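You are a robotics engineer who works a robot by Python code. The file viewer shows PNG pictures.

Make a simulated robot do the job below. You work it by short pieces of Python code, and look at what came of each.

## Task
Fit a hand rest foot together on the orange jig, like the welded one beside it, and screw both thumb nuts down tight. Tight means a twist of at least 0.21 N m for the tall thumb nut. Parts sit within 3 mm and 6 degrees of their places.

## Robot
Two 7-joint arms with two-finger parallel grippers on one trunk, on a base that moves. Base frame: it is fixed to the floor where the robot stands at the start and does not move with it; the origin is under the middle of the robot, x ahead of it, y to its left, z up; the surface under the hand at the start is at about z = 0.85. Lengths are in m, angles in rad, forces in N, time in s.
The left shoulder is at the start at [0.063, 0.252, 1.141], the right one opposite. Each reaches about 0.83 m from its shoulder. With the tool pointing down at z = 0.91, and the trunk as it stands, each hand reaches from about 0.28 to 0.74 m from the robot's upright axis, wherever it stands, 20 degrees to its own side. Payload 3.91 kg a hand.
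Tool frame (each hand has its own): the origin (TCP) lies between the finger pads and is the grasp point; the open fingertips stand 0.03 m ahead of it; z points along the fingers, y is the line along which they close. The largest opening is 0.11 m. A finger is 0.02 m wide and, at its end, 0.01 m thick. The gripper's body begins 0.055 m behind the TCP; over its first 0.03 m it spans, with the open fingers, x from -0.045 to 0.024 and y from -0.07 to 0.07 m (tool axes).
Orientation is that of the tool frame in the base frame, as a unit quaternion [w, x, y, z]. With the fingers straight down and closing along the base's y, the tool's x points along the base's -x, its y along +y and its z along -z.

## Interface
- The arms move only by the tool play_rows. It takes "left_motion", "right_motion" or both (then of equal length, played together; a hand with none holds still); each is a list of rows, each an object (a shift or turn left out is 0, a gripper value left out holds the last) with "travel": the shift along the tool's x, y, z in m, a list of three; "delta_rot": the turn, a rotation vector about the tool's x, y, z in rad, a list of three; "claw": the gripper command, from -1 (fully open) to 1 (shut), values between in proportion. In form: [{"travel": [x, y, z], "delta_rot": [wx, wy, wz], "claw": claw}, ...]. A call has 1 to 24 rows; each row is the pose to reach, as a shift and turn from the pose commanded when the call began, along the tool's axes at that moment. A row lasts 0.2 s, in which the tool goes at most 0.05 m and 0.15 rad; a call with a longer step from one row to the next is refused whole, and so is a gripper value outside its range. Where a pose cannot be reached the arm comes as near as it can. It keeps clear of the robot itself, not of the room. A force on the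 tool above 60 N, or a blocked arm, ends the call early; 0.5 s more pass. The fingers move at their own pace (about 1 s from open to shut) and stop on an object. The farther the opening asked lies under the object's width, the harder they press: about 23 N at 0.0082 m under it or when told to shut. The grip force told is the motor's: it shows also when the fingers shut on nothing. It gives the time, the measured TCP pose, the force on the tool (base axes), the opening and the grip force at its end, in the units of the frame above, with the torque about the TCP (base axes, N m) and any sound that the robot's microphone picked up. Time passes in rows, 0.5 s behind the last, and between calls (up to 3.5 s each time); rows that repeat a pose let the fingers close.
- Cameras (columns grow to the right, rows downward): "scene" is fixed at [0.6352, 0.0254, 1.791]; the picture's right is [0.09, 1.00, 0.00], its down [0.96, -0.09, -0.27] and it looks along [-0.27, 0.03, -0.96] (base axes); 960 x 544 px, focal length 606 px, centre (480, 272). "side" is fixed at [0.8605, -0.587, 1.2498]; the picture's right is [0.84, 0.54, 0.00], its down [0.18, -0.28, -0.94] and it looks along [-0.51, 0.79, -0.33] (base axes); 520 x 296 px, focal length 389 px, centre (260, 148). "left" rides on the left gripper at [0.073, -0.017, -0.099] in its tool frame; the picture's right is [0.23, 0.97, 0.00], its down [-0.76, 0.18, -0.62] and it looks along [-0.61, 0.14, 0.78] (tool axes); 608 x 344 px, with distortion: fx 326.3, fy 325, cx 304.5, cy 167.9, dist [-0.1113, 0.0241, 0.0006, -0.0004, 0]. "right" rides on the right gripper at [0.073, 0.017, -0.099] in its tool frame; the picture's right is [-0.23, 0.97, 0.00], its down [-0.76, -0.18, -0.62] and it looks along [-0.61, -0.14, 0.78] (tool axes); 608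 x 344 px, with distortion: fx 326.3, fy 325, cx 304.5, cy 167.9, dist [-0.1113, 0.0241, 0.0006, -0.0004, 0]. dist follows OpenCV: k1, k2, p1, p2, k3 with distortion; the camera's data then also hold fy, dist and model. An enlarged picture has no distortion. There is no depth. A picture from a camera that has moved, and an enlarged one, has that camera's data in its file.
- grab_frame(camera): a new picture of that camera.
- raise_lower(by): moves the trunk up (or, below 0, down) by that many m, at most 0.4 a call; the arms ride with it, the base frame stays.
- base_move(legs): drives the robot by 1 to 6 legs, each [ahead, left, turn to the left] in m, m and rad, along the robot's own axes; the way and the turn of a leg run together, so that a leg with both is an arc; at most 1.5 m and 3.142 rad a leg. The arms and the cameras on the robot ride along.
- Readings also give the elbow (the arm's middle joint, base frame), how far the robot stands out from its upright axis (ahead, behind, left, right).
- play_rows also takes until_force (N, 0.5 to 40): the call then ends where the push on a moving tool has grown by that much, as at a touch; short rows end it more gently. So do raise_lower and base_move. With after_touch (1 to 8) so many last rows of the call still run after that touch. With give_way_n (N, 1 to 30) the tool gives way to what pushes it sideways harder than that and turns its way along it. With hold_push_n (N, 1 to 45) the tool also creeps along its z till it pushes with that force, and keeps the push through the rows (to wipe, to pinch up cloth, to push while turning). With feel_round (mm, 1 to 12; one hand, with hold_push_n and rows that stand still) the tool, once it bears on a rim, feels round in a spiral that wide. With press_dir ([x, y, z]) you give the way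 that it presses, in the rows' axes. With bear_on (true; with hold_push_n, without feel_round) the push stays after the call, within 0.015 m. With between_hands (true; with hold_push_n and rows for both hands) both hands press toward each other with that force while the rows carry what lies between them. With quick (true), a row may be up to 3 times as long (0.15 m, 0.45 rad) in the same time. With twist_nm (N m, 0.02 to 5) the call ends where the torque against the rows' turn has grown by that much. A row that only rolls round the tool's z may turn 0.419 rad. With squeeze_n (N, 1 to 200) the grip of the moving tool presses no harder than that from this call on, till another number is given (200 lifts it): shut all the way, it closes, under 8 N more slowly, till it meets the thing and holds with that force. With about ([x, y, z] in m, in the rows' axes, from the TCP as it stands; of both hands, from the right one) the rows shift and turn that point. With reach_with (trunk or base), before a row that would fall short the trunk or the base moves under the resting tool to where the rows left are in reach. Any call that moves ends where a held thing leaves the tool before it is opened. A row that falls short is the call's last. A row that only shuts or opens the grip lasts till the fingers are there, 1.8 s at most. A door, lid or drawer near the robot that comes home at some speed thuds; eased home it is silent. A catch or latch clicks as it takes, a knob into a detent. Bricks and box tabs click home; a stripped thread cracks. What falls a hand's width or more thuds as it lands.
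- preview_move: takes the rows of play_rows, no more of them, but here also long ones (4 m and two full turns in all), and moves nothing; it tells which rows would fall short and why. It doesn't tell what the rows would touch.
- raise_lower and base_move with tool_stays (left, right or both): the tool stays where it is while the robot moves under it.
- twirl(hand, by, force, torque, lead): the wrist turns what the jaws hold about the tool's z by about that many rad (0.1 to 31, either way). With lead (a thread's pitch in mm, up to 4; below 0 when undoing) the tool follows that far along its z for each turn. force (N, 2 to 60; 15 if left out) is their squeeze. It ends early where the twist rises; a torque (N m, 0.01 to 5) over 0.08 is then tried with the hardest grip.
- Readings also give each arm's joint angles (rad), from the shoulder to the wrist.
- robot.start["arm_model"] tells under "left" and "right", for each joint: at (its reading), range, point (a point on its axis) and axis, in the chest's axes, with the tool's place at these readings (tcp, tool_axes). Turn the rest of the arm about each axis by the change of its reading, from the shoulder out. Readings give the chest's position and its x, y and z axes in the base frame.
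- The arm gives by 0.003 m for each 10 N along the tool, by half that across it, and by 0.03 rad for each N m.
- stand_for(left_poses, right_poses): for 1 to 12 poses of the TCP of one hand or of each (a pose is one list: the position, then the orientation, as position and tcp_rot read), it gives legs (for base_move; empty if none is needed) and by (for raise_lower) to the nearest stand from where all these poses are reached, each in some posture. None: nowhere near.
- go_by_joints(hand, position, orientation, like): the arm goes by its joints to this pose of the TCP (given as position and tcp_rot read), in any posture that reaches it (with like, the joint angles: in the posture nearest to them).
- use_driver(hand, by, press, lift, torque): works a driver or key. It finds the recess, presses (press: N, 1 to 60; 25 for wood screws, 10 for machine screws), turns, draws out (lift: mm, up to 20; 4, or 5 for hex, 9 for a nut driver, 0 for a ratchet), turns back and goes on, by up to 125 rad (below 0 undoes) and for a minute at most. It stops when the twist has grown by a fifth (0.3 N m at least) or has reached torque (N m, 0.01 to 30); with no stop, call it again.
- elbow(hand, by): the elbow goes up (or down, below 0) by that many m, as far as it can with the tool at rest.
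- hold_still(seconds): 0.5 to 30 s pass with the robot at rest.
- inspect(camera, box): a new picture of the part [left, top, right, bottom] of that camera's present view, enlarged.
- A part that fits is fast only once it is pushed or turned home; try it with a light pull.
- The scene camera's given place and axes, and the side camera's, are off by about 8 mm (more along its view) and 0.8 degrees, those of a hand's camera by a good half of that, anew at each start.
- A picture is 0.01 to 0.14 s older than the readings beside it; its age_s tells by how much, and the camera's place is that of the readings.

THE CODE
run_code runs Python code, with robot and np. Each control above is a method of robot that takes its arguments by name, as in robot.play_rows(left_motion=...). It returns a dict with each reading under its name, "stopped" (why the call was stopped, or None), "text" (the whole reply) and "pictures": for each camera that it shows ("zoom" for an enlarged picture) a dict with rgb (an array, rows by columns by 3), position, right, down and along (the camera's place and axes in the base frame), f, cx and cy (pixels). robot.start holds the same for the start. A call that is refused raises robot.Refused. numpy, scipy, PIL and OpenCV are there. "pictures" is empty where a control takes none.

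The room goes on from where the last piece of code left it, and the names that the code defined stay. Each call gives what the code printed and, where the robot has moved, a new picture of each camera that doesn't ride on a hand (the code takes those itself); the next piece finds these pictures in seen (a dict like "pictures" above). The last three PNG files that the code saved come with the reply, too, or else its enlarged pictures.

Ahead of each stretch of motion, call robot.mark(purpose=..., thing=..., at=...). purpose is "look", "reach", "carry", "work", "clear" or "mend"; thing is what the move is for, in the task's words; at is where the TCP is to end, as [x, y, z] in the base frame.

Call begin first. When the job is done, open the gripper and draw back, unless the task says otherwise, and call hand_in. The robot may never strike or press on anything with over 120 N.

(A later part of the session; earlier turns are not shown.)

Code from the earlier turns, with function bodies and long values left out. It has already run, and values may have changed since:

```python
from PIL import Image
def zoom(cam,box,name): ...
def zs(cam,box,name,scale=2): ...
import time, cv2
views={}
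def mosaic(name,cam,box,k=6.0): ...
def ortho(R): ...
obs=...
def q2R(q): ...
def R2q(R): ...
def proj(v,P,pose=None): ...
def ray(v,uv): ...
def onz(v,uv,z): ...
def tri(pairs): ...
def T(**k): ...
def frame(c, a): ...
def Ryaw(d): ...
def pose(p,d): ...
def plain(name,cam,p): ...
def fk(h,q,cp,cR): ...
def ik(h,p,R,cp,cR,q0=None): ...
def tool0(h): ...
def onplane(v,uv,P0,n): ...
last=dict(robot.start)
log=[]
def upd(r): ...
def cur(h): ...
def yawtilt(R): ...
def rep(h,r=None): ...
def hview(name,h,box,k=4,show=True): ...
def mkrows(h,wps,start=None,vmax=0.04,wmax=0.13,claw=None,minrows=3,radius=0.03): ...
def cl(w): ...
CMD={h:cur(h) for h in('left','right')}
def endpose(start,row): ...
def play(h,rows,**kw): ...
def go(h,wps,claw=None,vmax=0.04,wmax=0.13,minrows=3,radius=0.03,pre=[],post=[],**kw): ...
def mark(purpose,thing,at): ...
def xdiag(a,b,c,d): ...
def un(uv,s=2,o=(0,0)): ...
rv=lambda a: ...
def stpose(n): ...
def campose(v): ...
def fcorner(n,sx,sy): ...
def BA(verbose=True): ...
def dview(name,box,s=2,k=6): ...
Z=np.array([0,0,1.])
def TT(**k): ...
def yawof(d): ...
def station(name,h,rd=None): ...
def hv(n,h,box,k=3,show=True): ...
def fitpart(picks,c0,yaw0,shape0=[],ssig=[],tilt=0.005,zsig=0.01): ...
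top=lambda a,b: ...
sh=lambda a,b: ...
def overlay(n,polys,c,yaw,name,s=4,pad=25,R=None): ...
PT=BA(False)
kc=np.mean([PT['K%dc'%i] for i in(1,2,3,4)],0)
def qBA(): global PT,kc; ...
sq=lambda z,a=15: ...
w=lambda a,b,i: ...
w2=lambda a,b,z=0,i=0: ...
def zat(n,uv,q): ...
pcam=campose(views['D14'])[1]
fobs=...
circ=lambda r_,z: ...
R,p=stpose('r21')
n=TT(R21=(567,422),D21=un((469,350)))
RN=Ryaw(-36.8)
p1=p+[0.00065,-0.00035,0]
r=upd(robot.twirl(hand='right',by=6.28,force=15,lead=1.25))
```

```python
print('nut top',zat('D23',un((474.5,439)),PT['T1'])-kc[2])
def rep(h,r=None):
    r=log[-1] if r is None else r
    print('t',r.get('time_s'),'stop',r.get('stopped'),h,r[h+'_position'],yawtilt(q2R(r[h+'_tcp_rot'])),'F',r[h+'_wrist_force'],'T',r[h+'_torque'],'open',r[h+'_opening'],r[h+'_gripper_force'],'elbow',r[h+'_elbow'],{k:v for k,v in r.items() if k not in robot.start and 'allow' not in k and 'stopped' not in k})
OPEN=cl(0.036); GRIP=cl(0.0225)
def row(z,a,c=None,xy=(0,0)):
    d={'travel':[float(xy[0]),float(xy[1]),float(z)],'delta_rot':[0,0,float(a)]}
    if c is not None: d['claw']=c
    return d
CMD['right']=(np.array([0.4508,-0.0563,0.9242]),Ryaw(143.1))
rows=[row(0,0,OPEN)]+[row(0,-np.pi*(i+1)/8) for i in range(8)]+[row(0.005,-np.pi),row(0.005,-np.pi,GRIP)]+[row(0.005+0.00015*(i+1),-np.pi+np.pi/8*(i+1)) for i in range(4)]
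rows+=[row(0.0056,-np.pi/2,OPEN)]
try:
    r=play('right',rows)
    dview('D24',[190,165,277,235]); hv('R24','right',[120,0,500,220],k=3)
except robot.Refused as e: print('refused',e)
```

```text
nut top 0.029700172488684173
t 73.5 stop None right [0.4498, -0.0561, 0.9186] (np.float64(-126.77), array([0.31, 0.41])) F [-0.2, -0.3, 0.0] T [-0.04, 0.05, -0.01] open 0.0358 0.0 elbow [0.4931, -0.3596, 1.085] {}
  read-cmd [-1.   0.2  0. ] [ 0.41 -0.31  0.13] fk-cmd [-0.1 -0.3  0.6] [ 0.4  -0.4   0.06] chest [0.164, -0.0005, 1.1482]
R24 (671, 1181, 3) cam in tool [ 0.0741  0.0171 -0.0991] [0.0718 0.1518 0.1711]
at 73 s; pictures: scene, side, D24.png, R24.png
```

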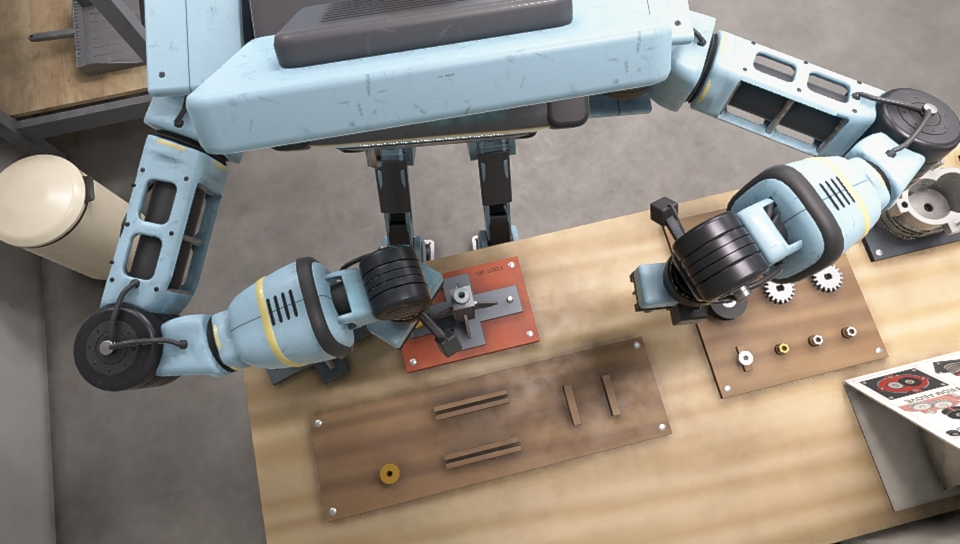

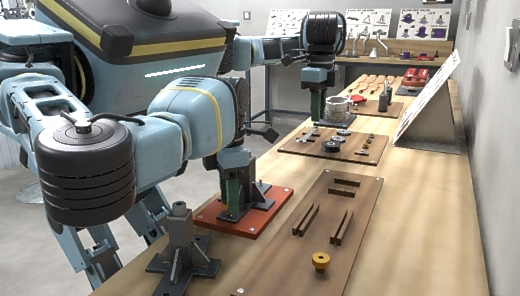

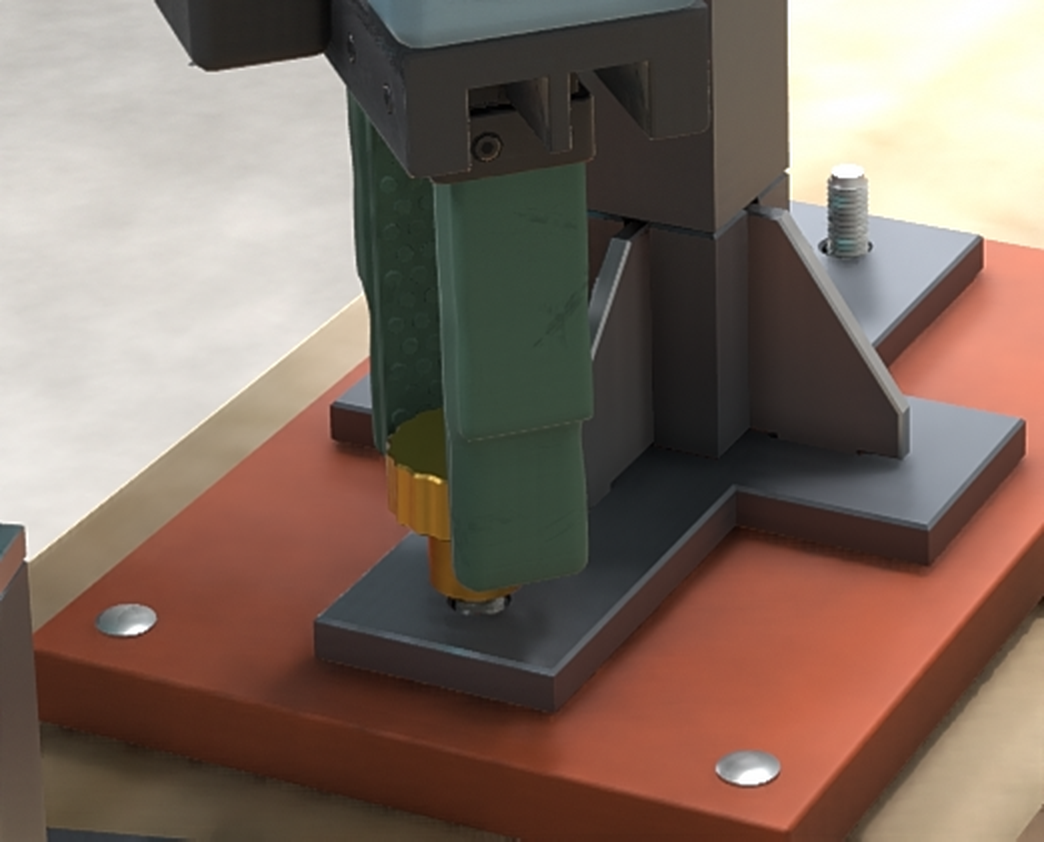

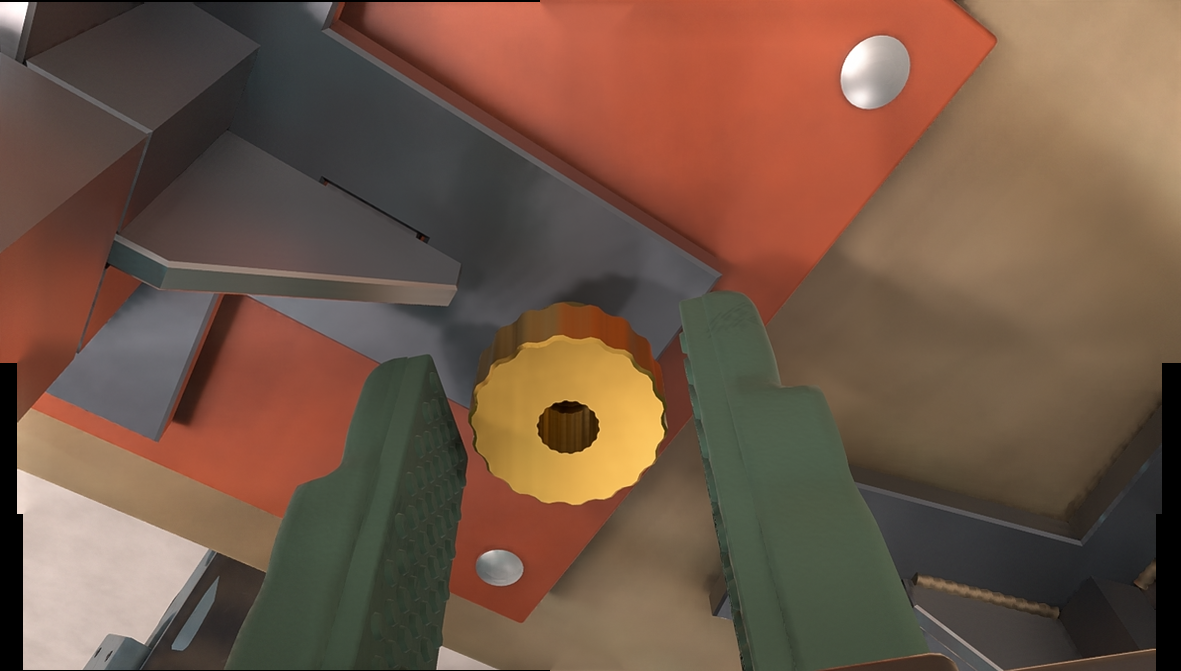

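```python
def nut_top(stud,guess,save=None):
    P=np.r_[stud[:2],kc[2]+guess]; c=proj(views['d'],P)[0]
    z=robot.inspect(camera='side',box=[float(c[0]-43.33),float(c[1]-20),float(c[0]+43.33),float(c[1]+29.33)])['pictures']['zoom']
    v=plain('tmp','side',z); c=proj(v,P)[0]; x0,y0=int(c[0]-22),int(c[1]-16)
    g=v['rgb'][y0:y0+32,x0:x0+44].astype(float)[...,:2].mean(2); m=(g<(np.median(g)+g.min())/2).astype(np.uint8)
    n,lab,st,cen=cv2.connectedComponentsWithStats(m); i=1+np.argmax(st[1:,4]); uv=cen[i]+[x0,y0]
    if save: Image.fromarray(v['rgb']).resize((1040,592),Image.LANCZOS).save(save)
    return zat('tmp',uv,stud)-kc[2],st[i,4]
Q=np.pi/2
def cycle(z0,dz=0.00032,up=0.00012):
    return [row(z0+dz*(i+1)/4,Q*(i+1)/4) for i in range(4)]+[row(z0+dz,Q,OPEN)]+[row(z0+dz-up*(i+1)/4,Q*(3-i)/4) for i in range(4)]+[row(z0+dz-up,0,GRIP)]
r=play('right',[row(0,-Q*(i+1)/4) for i in range(4)]+[row(0,-Q,GRIP)])
h,a=nut_top(PT['T1'],0.0294); print('top',h,a)
for k in range(7):
    if h<0.0257 or r['stopped'] or not 150<a<400: break
    r=play('right',cycle(0)+cycle(0.0002))
    h0=h; h,a=nut_top(PT['T1'],h-0.0006,'a.png'); print('top',h,a)
    if h0-h<0.0003 or np.linalg.norm(r['right_wrist_force'])>6: break
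```

```text
t 75.3 stop None right [0.4497, -0.0554, 0.9195] (np.float64(-36.83), array([0.18, 0.18])) F [-0.3, -0.1, -0.3] T [0.01, 0.0, 0.0] open 0.027 11.0 elbow [0.4948, -0.3642, 1.1062] {}
  read-cmd [-1.1  0.9  0.9] [ 0.18 -0.18  0.07] fk-cmd [ 0.2  1.1 -0.8] [ 0.28 -0.15  0.06] chest [0.1652, 0.0003, 1.1461]
top 0.029401660297562304 245
t 81.2 stop None right [0.4498, -0.0576, 0.9167] (np.float64(-36.72), array([0.14, 0.44])) F [0.3, -0.5, -0.1] T [-0.02, 0.01, 0.01] open 0.0275 13.3 elbow [0.4959, -0.3613, 1.1073] {}
  read-cmd [-1.  -1.3 -1.5] [ 0.43 -0.15  0.18] fk-cmd [ 0.8  0.1 -0.7] [ 0.34 -0.14  0.12] chest [0.1651, 0.0002, 1.1463]
top 0.028820576575827594 246
t 87.1 stop None right [0.4507, -0.0558, 0.9169] (np.float64(-36.62), array([0.47, 0.33])) F [0.6, -1.0, 0.1] T [0.0, 0.02, -0.03] open 0.0273 13.3 elbow [0.4993, -0.3597, 1.1057] {}
  read-cmd [-0.1  0.5 -0.9] [ 0.33 -0.47  0.28] fk-cmd [-0.2  0.9 -0.5] [ 0.31 -0.46  0.29] chest [0.1651, 0.0002, 1.1464]
top 0.02824997320540734 245
t 93.0 stop None right [0.4512, -0.056, 0.9168] (np.float64(-36.58), array([0.04, 0.11])) F [0.1, -3.9, 0.9] T [0.02, -0.05, 0.01] open 0.0269 11.6 elbow [0.494, -0.3633, 1.1066] {}
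  read-cmd [ 0.4  0.3 -0.6] [ 0.11 -0.04  0.32] fk-cmd [-0.3  0.4 -0.6] [ 0.24 -0.07  0.4 ] chest [0.1643, -0.0004, 1.1472]
top 0.02776712416999727 249
t 99.0 stop None right [0.4512, -0.0561, 0.9165] (np.float64(-36.83), array([0.18, 0.18])) F [0.3, 0.1, 0.1] T [0.03, 0.02, -0.03] open 0.0276 13.2 elbow [0.4986, -0.3617, 1.1026] {}
  read-cmd [ 0.4  0.2 -0.5] [ 0.18 -0.18  0.07] fk-cmd [0.1 0.2 0.3] [ 0.29 -0.26  0.  ] chest [0.1643, -0.0002, 1.1476]
top 0.027130107152961047 250
t 104.7 stop None right [0.4507, -0.0554, 0.9162] (np.float64(-36.72), array([-0.11,  0.4 ])) F [-1.4, -2.4, 0.4] T [-0.08, 0.07, 0.02] open 0.0267 10.8 elbow [0.4961, -0.3632, 1.1082] {}
  read-cmd [-0.1  0.9 -0.4] [0.4  0.11 0.18] fk-cmd [ 0.6 -0.2 -0. ] [ 0.3  -0.01  0.11] chest [0.165, -0.0006, 1.147]
top 0.026607093252072556 249
t 110.8 stop None right [0.4506, -0.0554, 0.916] (np.float64(-36.72), array([0.11, 0.33])) F [0.0, -0.3, 0.4] T [-0.01, 0.01, -0.02] open 0.0273 13.6 elbow [0.4966, -0.361, 1.1047] {}
  read-cmd [-0.2  0.9 -0.2] [ 0.33 -0.11  0.18] fk-cmd [-0.3  0.3  0.3] [ 0.29 -0.1   0.17] chest [0.1649, -0.0005, 1.1475]
top 0.025996887685973746 245
t 116.7 stop None right [0.4507, -0.0554, 0.9162] (np.float64(-36.47), array([0.14, 0.07])) F [-0.9, -2.9, 0.8] T [0.01, 0.0, 0.01] open 0.0271 11.5 elbow [0.496, -0.3602, 1.1067] {}
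  read-cmd [-0.1  0.9  0.4] [ 0.07 -0.14  0.43] fk-cmd [-0.3  1.3  1. ] [0.15 0.03 0.3 ] chest [0.1647, 0.0008, 1.1483]
top 0.025407422964287107 251
at 117 s; pictures: scene, side, a.png
```

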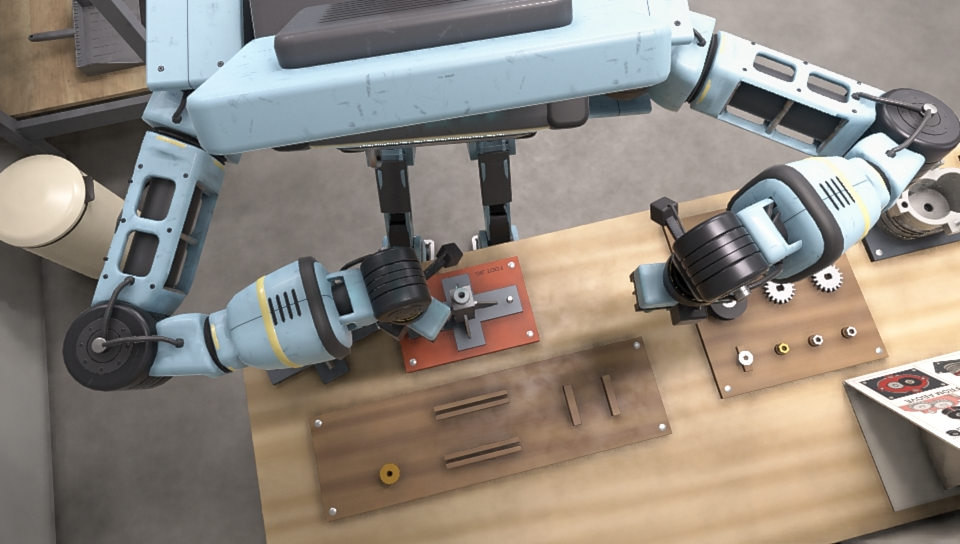

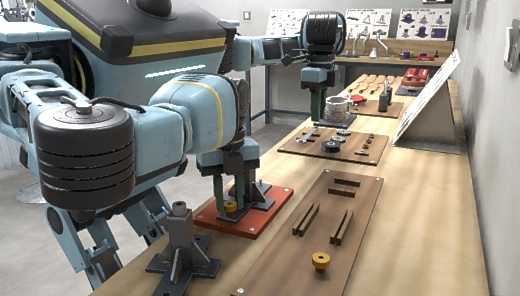

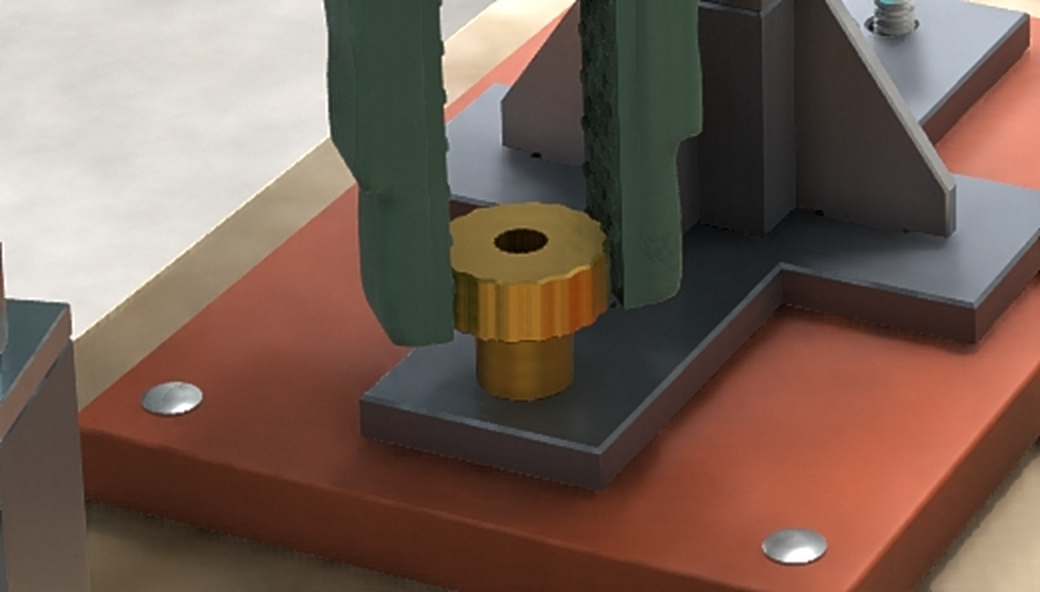

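```python
def seat(stud,h,measure=True,nmax=7):
    for k in range(nmax):
        c0=CMD['right']
        r=play('right',[row(0.00031*(i+1)/7,Q*(i+1)/7) for i in range(7)],twist_nm=0.12)
        if r['stopped'] or abs(r['right_torque'][2])>0.1:
            CMD['right']=(c0[0],Ryaw(yawtilt(cur('right')[1])[0])); return r
        r=play('right',[row(0,0,OPEN)]+[row(-0.00003*(i+1),-Q*(i+1)/4) for i in range(4)]+[row(-0.00012,-Q,GRIP)])
        if measure: h,a=nut_top(stud,h-0.0003,'a.png'); print('top',h,a)
    return r
r=seat(PT['T1'],h); print(r['text'])
```

```text
t 118.2 stop stopped in row 6 (right hand): the torque grew by the amount asked; the commanded pose is now the measured one right [0.4509, -0.0549, 0.9158] (np.float64(-87.08), array([0.16, 0.  ])) F [-1.3, 0.7, -0.6] T [-0.06, -0.02, -0.11] open 0.027 11.4 elbow [0.4951, -0.3609, 1.0943] {}
  read-cmd [0.1 1.4 0.3] [-0.05 -0.16 39.82] fk-cmd [0.4 2.  1. ] [ 0.04 -0.04 39.8 ] chest [0.1647, 0.0011, 1.1482]
time_s: 118.2
left_position: [0.4804, 0.2805, 1.0192]
left_tcp_rot: [-0.001, -0.002, 1.0, 0.002]
left_wrist_force: [-0.3, -0.3, 0.0]
left_torque: [-0.02, -0.05, 0.04]
left_opening: 0.02
left_gripper_force: 0.1
left_joint angles: [1.988, 1.161, -1.251, 2.335, 1.751, -1.785, 1.194]
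left_elbow: [0.3432, 0.5462, 1.141]
right_position: [0.4509, -0.0549, 0.9158]
right_tcp_rot: [0.001, 0.689, 0.725, 0.001]
right_wrist_force: [-1.3, 0.7, -0.6]
right_torque: [-0.06, -0.02, -0.11]
right_opening: 0.027
right_gripper_force: 11.4
right_joint angles: [1.892, 0.422, -1.55, 2.238, -1.698, 1.621, 0.19]
right_elbow: [0.4951, -0.3609, 1.0943]
right joints allow a turn about the tool's z of: [2.793, -3.142]
trunk travel left (down, up): [-0.402, 0.113]
robot x, y, heading: [0.1184, 0.0011, -0.002]
stands out: [0.44, 0.29, 0.614, 0.42]
chest position: [0.1647, 0.0011, 1.1482]
chest axes: [[0.8939, 0.0, -0.4483], [0.0, 1.0, -0.0001], [0.4483, 0.0, 0.8939]]
stopped in row 6 (right hand): the torque grew by the amount asked; the commanded pose is now the measured one
at 118 s; pictures: scene, side
```

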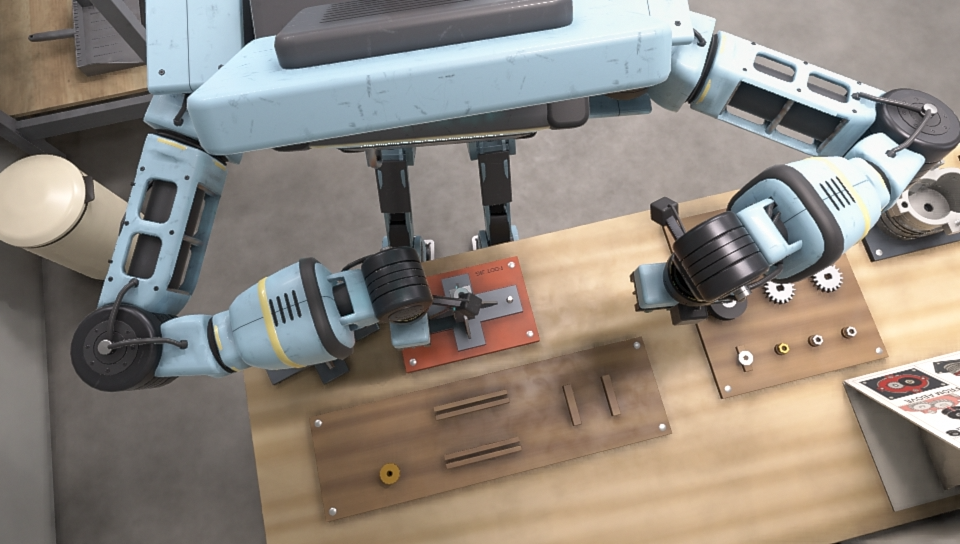

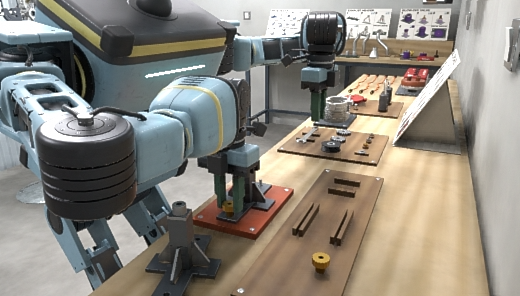

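```python
r=play('right',[row(0,0,1.0)])
hv('R25','right',[200,60,410,180],k=3)
t0=r['right_torque'][2]
r=play('right',[row(0,0.012*(i+1)) for i in range(24)],twist_nm=float(np.clip(0.31-t0,0.15,0.42))); print(r['text'][-300:])
CMD['right']=(CMD['right'][0],Ryaw(yawtilt(cur('right')[1])[0]))
hv('R26','right',[200,60,410,180],k=3); dview('D26',[190,165,277,235]);
```

```text
t 118.8 stop None right [0.4509, -0.0549, 0.9158] (np.float64(-86.92), array([-0.08,  0.08])) F [0.0, -0.1, 0.1] T [0.02, 0.04, 0.0] open 0.0266 22.6 elbow [0.4951, -0.3609, 1.0943] {'left_mean force': [0.46, -0.32, 0.34], 'right_mean force': [-0.14, 0.82, -0.26]}
  read-cmd [ 0.1  1.4 -0. ] [0.08 0.08 0.16] fk-cmd [0.2 2.2 0.7] [ 0.06 -0.03  0.32] chest [0.1647, 0.001, 1.1482]
R25 (361, 631, 3) cam in tool [ 0.0724  0.0175 -0.0988] [0.1285 0.3511 0.0171]
t 126.2 stop stopped in row 21 (right hand): the torque grew by the amount asked; the commanded pose is now the measured one right [0.4506, -0.0548, 0.9154] (np.float64(-99.66), array([0.18, 0.15])) F [0.6, -1.1, 0.4] T [0.04, 0.01, -0.12] open 0.0266 22.5 elbow [0.4961, -0.3607, 1.0904] {}
  read-cmd [-0.2  1.5 -0.4] [ 0.14 -0.18  3.93] fk-cmd [0.5 2.  1. ] [ 0.15 -0.12  3.9 ] chest [0.1647, 0.001, 1.1482]
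 [0.1184, 0.0011, -0.002]
stands out: [0.439, 0.29, 0.614, 0.42]
chest position: [0.1647, 0.001, 1.1482]
chest axes: [[0.8939, -0.0001, -0.4482], [0.0001, 1.0, 0.0], [0.4482, 0.0, 0.8939]]
stopped in row 21 (right hand): the torque grew by the amount asked; the commanded pose is now the measured one
R26 (361, 631, 3) cam in tool [ 0.073   0.0173 -0.0997] [-0.0121  0.0966 -0.0227]
at 126 s; pictures: scene, side, R25.png, R26.png, D26.png
```

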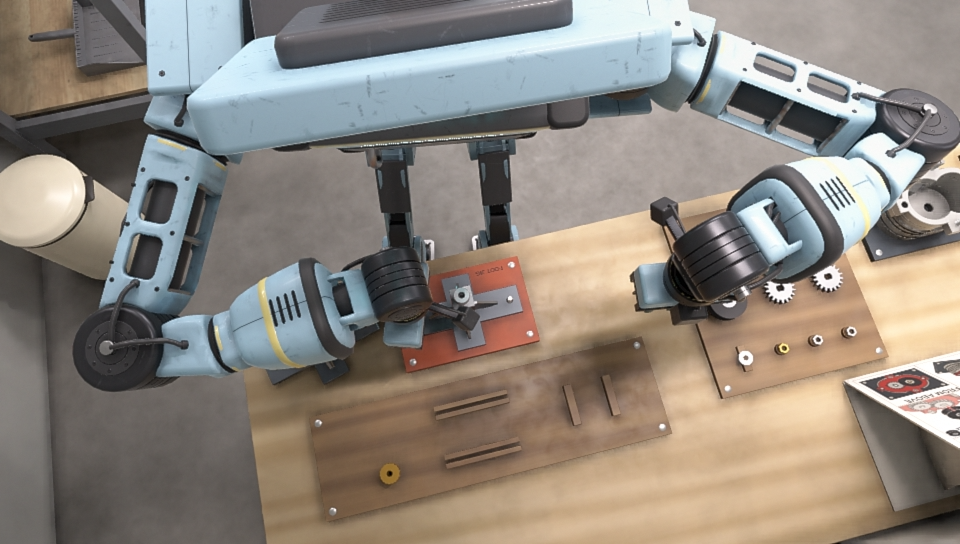

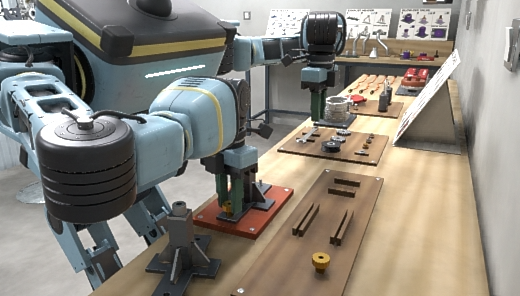

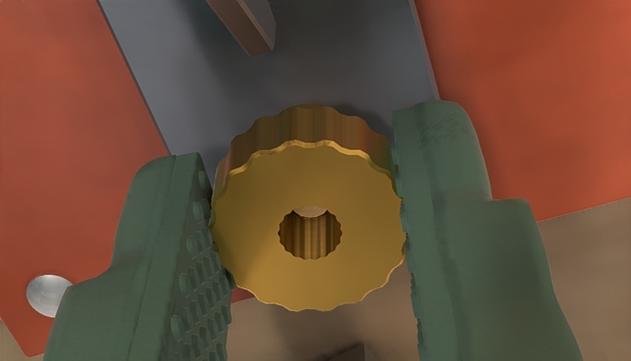

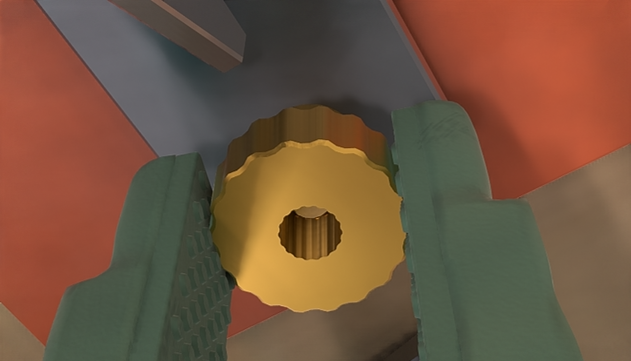

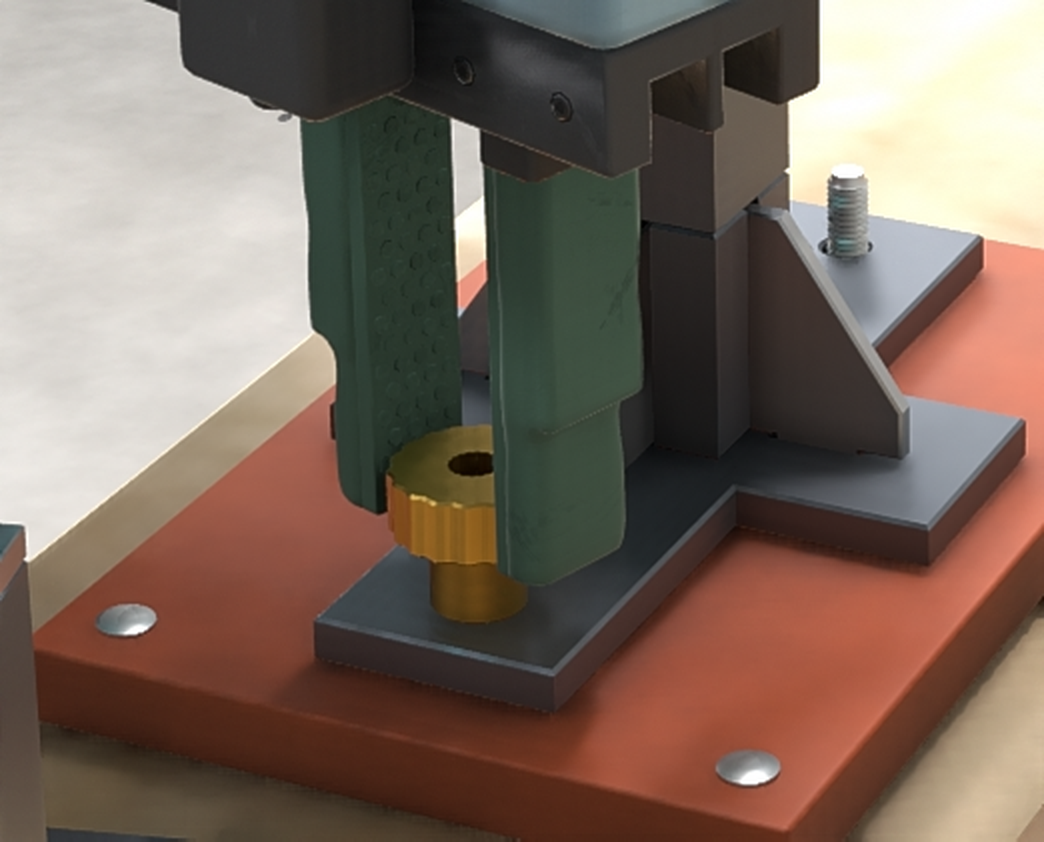

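```python
r=play('right',[row(0,0.02*(i+1)) for i in range(3)]); print([l for l in r['text'].split('\n') if 'sound' in l or 'hear' in l])
hv('R27','right',[200,60,410,180],k=3);
```

```text
t 127.0 stop None right [0.4506, -0.0549, 0.9154] (np.float64(-102.25), array([ 0.16, -0.02])) F [0.7, -0.2, -0.4] T [-0.01, 0.01, 0.34] open 0.0267 22.9 elbow [0.4942, -0.3602, 1.0893] {}
  read-cmd [-0.2  1.4 -0.4] [-0.02 -0.16  0.85] fk-cmd [0.1 1.8 0.4] [0.09 0.03 0.77] chest [0.1648, 0.001, 1.1482]
[]
R27 (361, 631, 3) cam in tool [ 0.0733  0.0174 -0.0998] [ 0.0632  0.0273 -0.0042]
at 127 s; pictures: scene, side, R27.png
```

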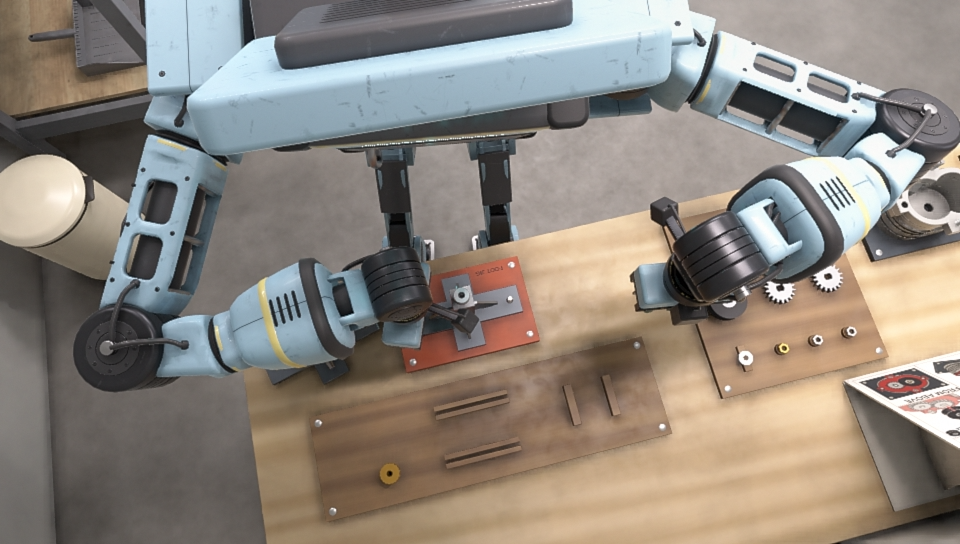

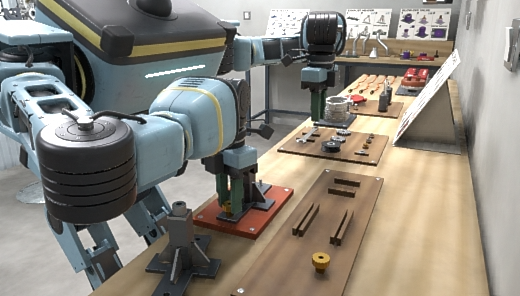

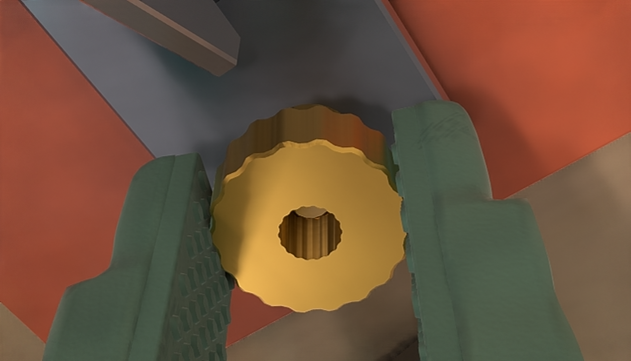

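```python
mark('clear','first thumb nut',[PT['T1'][0],PT['T1'][1],0.955])
r=play('right',[row(0,0,cl(0.042))])
CMD['right']=(np.array([0.4507,-0.0556,0.9155]),Ryaw(yawtilt(cur('right')[1])[0]))
g=np.r_[PT['N2'][:2],0.9045]
mark('reach','second thumb nut',g)
p=CMD['right'][0]
wps=[([p[0],p[1],0.96],CMD['right'][1]),([g[0],g[1],0.96],RN),(g,RN)]
print(robot.preview_move(right_motion=mkrows('right',wps,CMD['right'],radius=0.025))['text'])
r=go('right',wps,radius=0.025)
hv('R28','right',[180,0,440,220],k=4)
dview('D28',[278,215,365,290]);
```

```text
t 127.5 stop None right [0.4506, -0.0549, 0.9153] (np.float64(-102.75), array([0.09, 0.07])) F [0.5, 0.0, 0.1] T [0.02, 0.01, -0.03] open 0.0417 0.1 elbow [0.4942, -0.3602, 1.0893] {'left_mean force': [-0.3, 0.41, 0.23], 'right_mean force': [0.23, -0.02, 0.03]}
  read-cmd [-0.2  1.4 -0.5] [ 0.07 -0.09  0.35] fk-cmd [0.5 2.2 0.4] [ 0.12 -0.08  0.25] chest [0.1647, 0.001, 1.1482]
every row is in reach
t 130.6 stop None right [0.6665, -0.1069, 0.9053] (np.float64(-36.98), array([0.15, 0.07])) F [-0.5, -0.2, -0.7] T [-0.02, 0.0, -0.01] open 0.0417 0.0 elbow [0.4956, -0.3652, 1.0985] {}
  read-cmd [-0.1 -0.2  0.8] [ 0.07 -0.14 -0.18] fk-cmd [0.7 0.2 1.4] [ 0.19 -0.18 -0.12] chest [0.1646, 0.001, 1.1485]
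R28 (892, 1081, 3) cam in tool [ 0.0736  0.0174 -0.0979] [0.0126 0.207  0.0644]
at 131 s; pictures: scene, side, R28.png, D28.png
```

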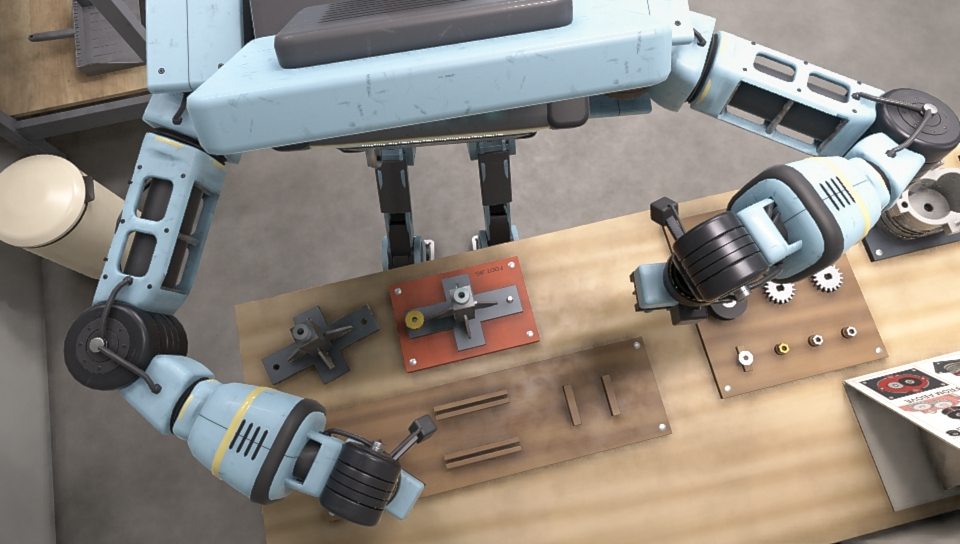

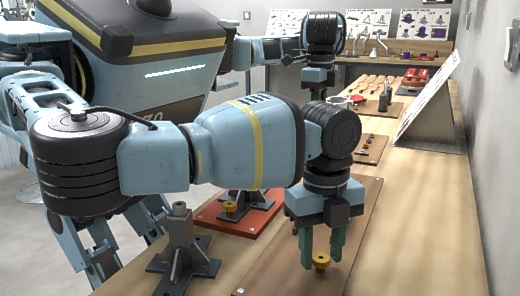

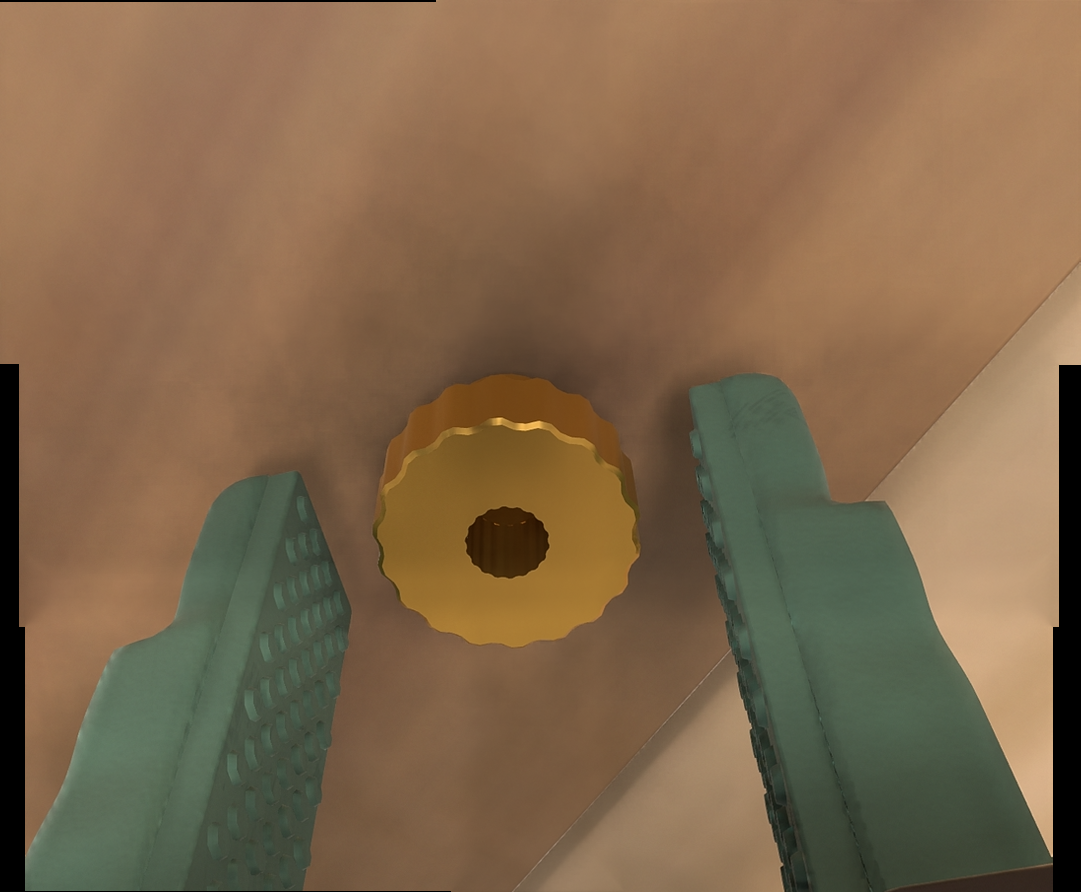

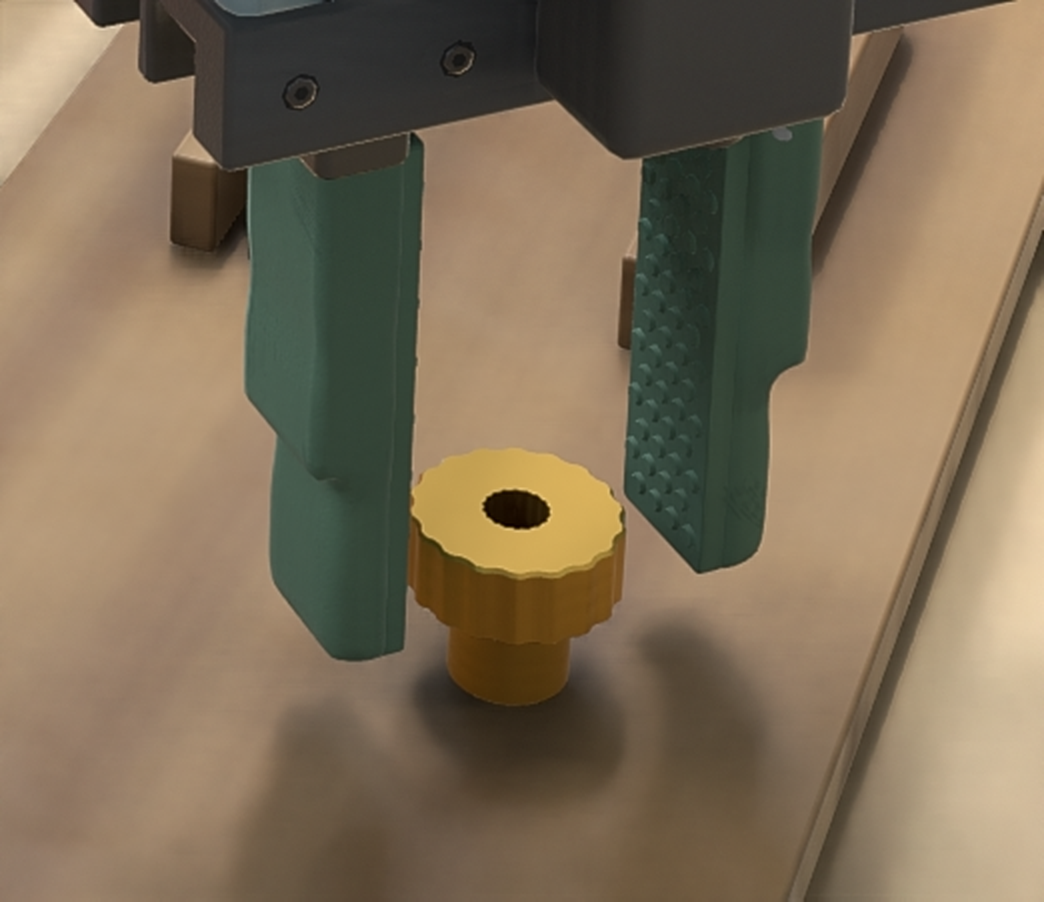

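```python
obs['R28']=dict(N2=(507.3,542.3))
fobs+=[('R28','r28',1,-1,(298,470)),('R28','r28',-1,-1,(352,610)),('R28','r28',1,1,(690,387)),('D28','r28',1,1,un((624,496))),('D28','r28',-1,1,un((698,574))),('D28','r28',-1,-1,un((403,650)))]
qBA(); R,p=stpose('r28'); print(R.T@(PT['N2']-p),p)
e=np.array(last['right_elbow']); dd=pcam-e; dd[2]=0; dd/=np.linalg.norm(dd)
print('elbow bottom',zat('d',(82,209),e+0.05*dd),e)
_,_,pts=fk('right',last['right_joint angles'],np.array(last['chest position']),np.array(last['chest axes']).T); print(np.array(pts))
t=PT['T2']; g=np.r_[PT['N2'][:2],0.9045]; zc=0.9045+t[2]-0.8626
wps=[([g[0],g[1],0.965],RN),([0.54,0.105,0.965],RN),([t[0],t[1],0.965],RN),([t[0],t[1],zc+0.004],RN)]
print(robot.preview_move(right_motion=mkrows('right',wps,CMD['right'],radius=0.04))['text'])
print(robot.preview_move(right_motion=mkrows('right',wps+[([t[0],t[1],0.915],Ryaw(-127))],CMD['right'],vmax=0.08,wmax=0.4))['text'])
```

```text
['R28 {} 0.04', 'right [ 0.0038  0.002  -0.0021  0.0004  0.0005  0.0035] [0.0013 0.0011 0.0009 0.0002 0.0011 0.0014]', 'r28 [-0.0003 -0.     -0.      0.0002 -0.0004  0.0004] [ 0.6671 -0.1071  0.9061] (np.float64(-36.95), array([0.16, 0.11]))']
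[ 0.0008 -0.0001  0.0185] [ 0.6671 -0.1071  0.9061]
elbow bottom 1.0697698324875036 [ 0.4956 -0.3652  1.0985]
[[ 0.1825 -0.181   1.1395]
 [ 0.1825 -0.251   1.1395]
 [ 0.2723 -0.2929  1.1275]
 [ 0.4946 -0.3634  1.0996]
 [ 0.5675 -0.291   1.096 ]
 [ 0.6666 -0.1072  1.0959]
 [ 0.6669 -0.107   1.0409]]
every row is in reach
every row is in reach
at 131 s; pictures: scene, side
```

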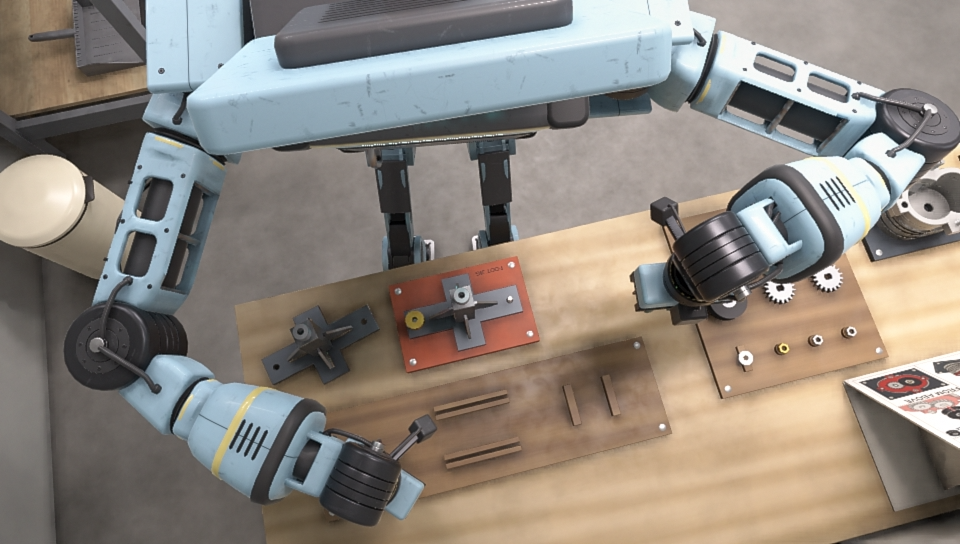

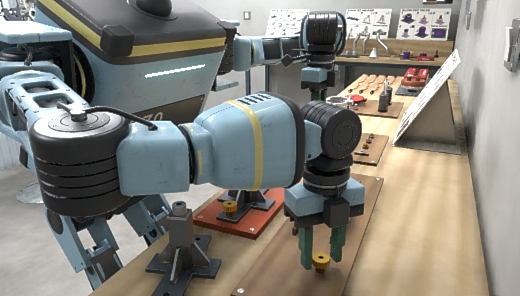

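```python
CMD['right']=(p,Ryaw(-36.8))
r=go('right',[(g,RN)],minrows=1,claw=cl(0.038),post=[{'claw':1.0}])
if 0.026<last['right_opening']<0.031:
    mark('carry','second thumb nut',[t[0],t[1],0.922])
    r=go('right',wps,radius=0.04); print(r['right_joint angles'])
    hv('R29','right',[120,0,500,220],k=3)
    dview('D29',[218,140,305,210]);
    v=mosaic('S29','scene',[420,250,580,340],k=6); Image.fromarray(v['rgb']).save('S29.png')
```

```text
t 131.3 stop None right [0.6664, -0.1066, 0.9042] (np.float64(-36.98), array([0.25, 0.04])) F [0.4, 0.4, 1.5] T [-0.02, 0.0, 0.01] open 0.027 22.8 elbow [0.4962, -0.363, 1.0988] {}
  read-cmd [-0.1  0.1 -0.3] [ 0.04 -0.25 -0.18] fk-cmd [0.2 1.3 0.4] [ 0.14 -0.3  -0.11] chest [0.1646, 0.001, 1.1485]
t 134.3 stop None right [0.4293, 0.0906, 0.9353] (np.float64(-36.98), array([0.07, 0.22])) F [0.2, -1.4, 0.5] T [0.0, 0.03, 0.0] open 0.0269 23.4 elbow [0.5129, -0.2088, 1.1006] {}
  read-cmd [-0.4  0.3 -1. ] [ 0.22 -0.07 -0.18] fk-cmd [0.2 1.  0.4] [ 0.3  -0.09 -0.09] chest [0.1649, 0.001, 1.1485]
[1.925, -0.044, -1.527, 1.901, -1.663, 1.648, -0.559]
R29 (671, 1181, 3) cam in tool [ 0.0735  0.0179 -0.0991] [ 0.0609  0.2183 -0.016 ]
at 134 s; pictures: scene, side, R29.png, D29.png, S29.png
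```

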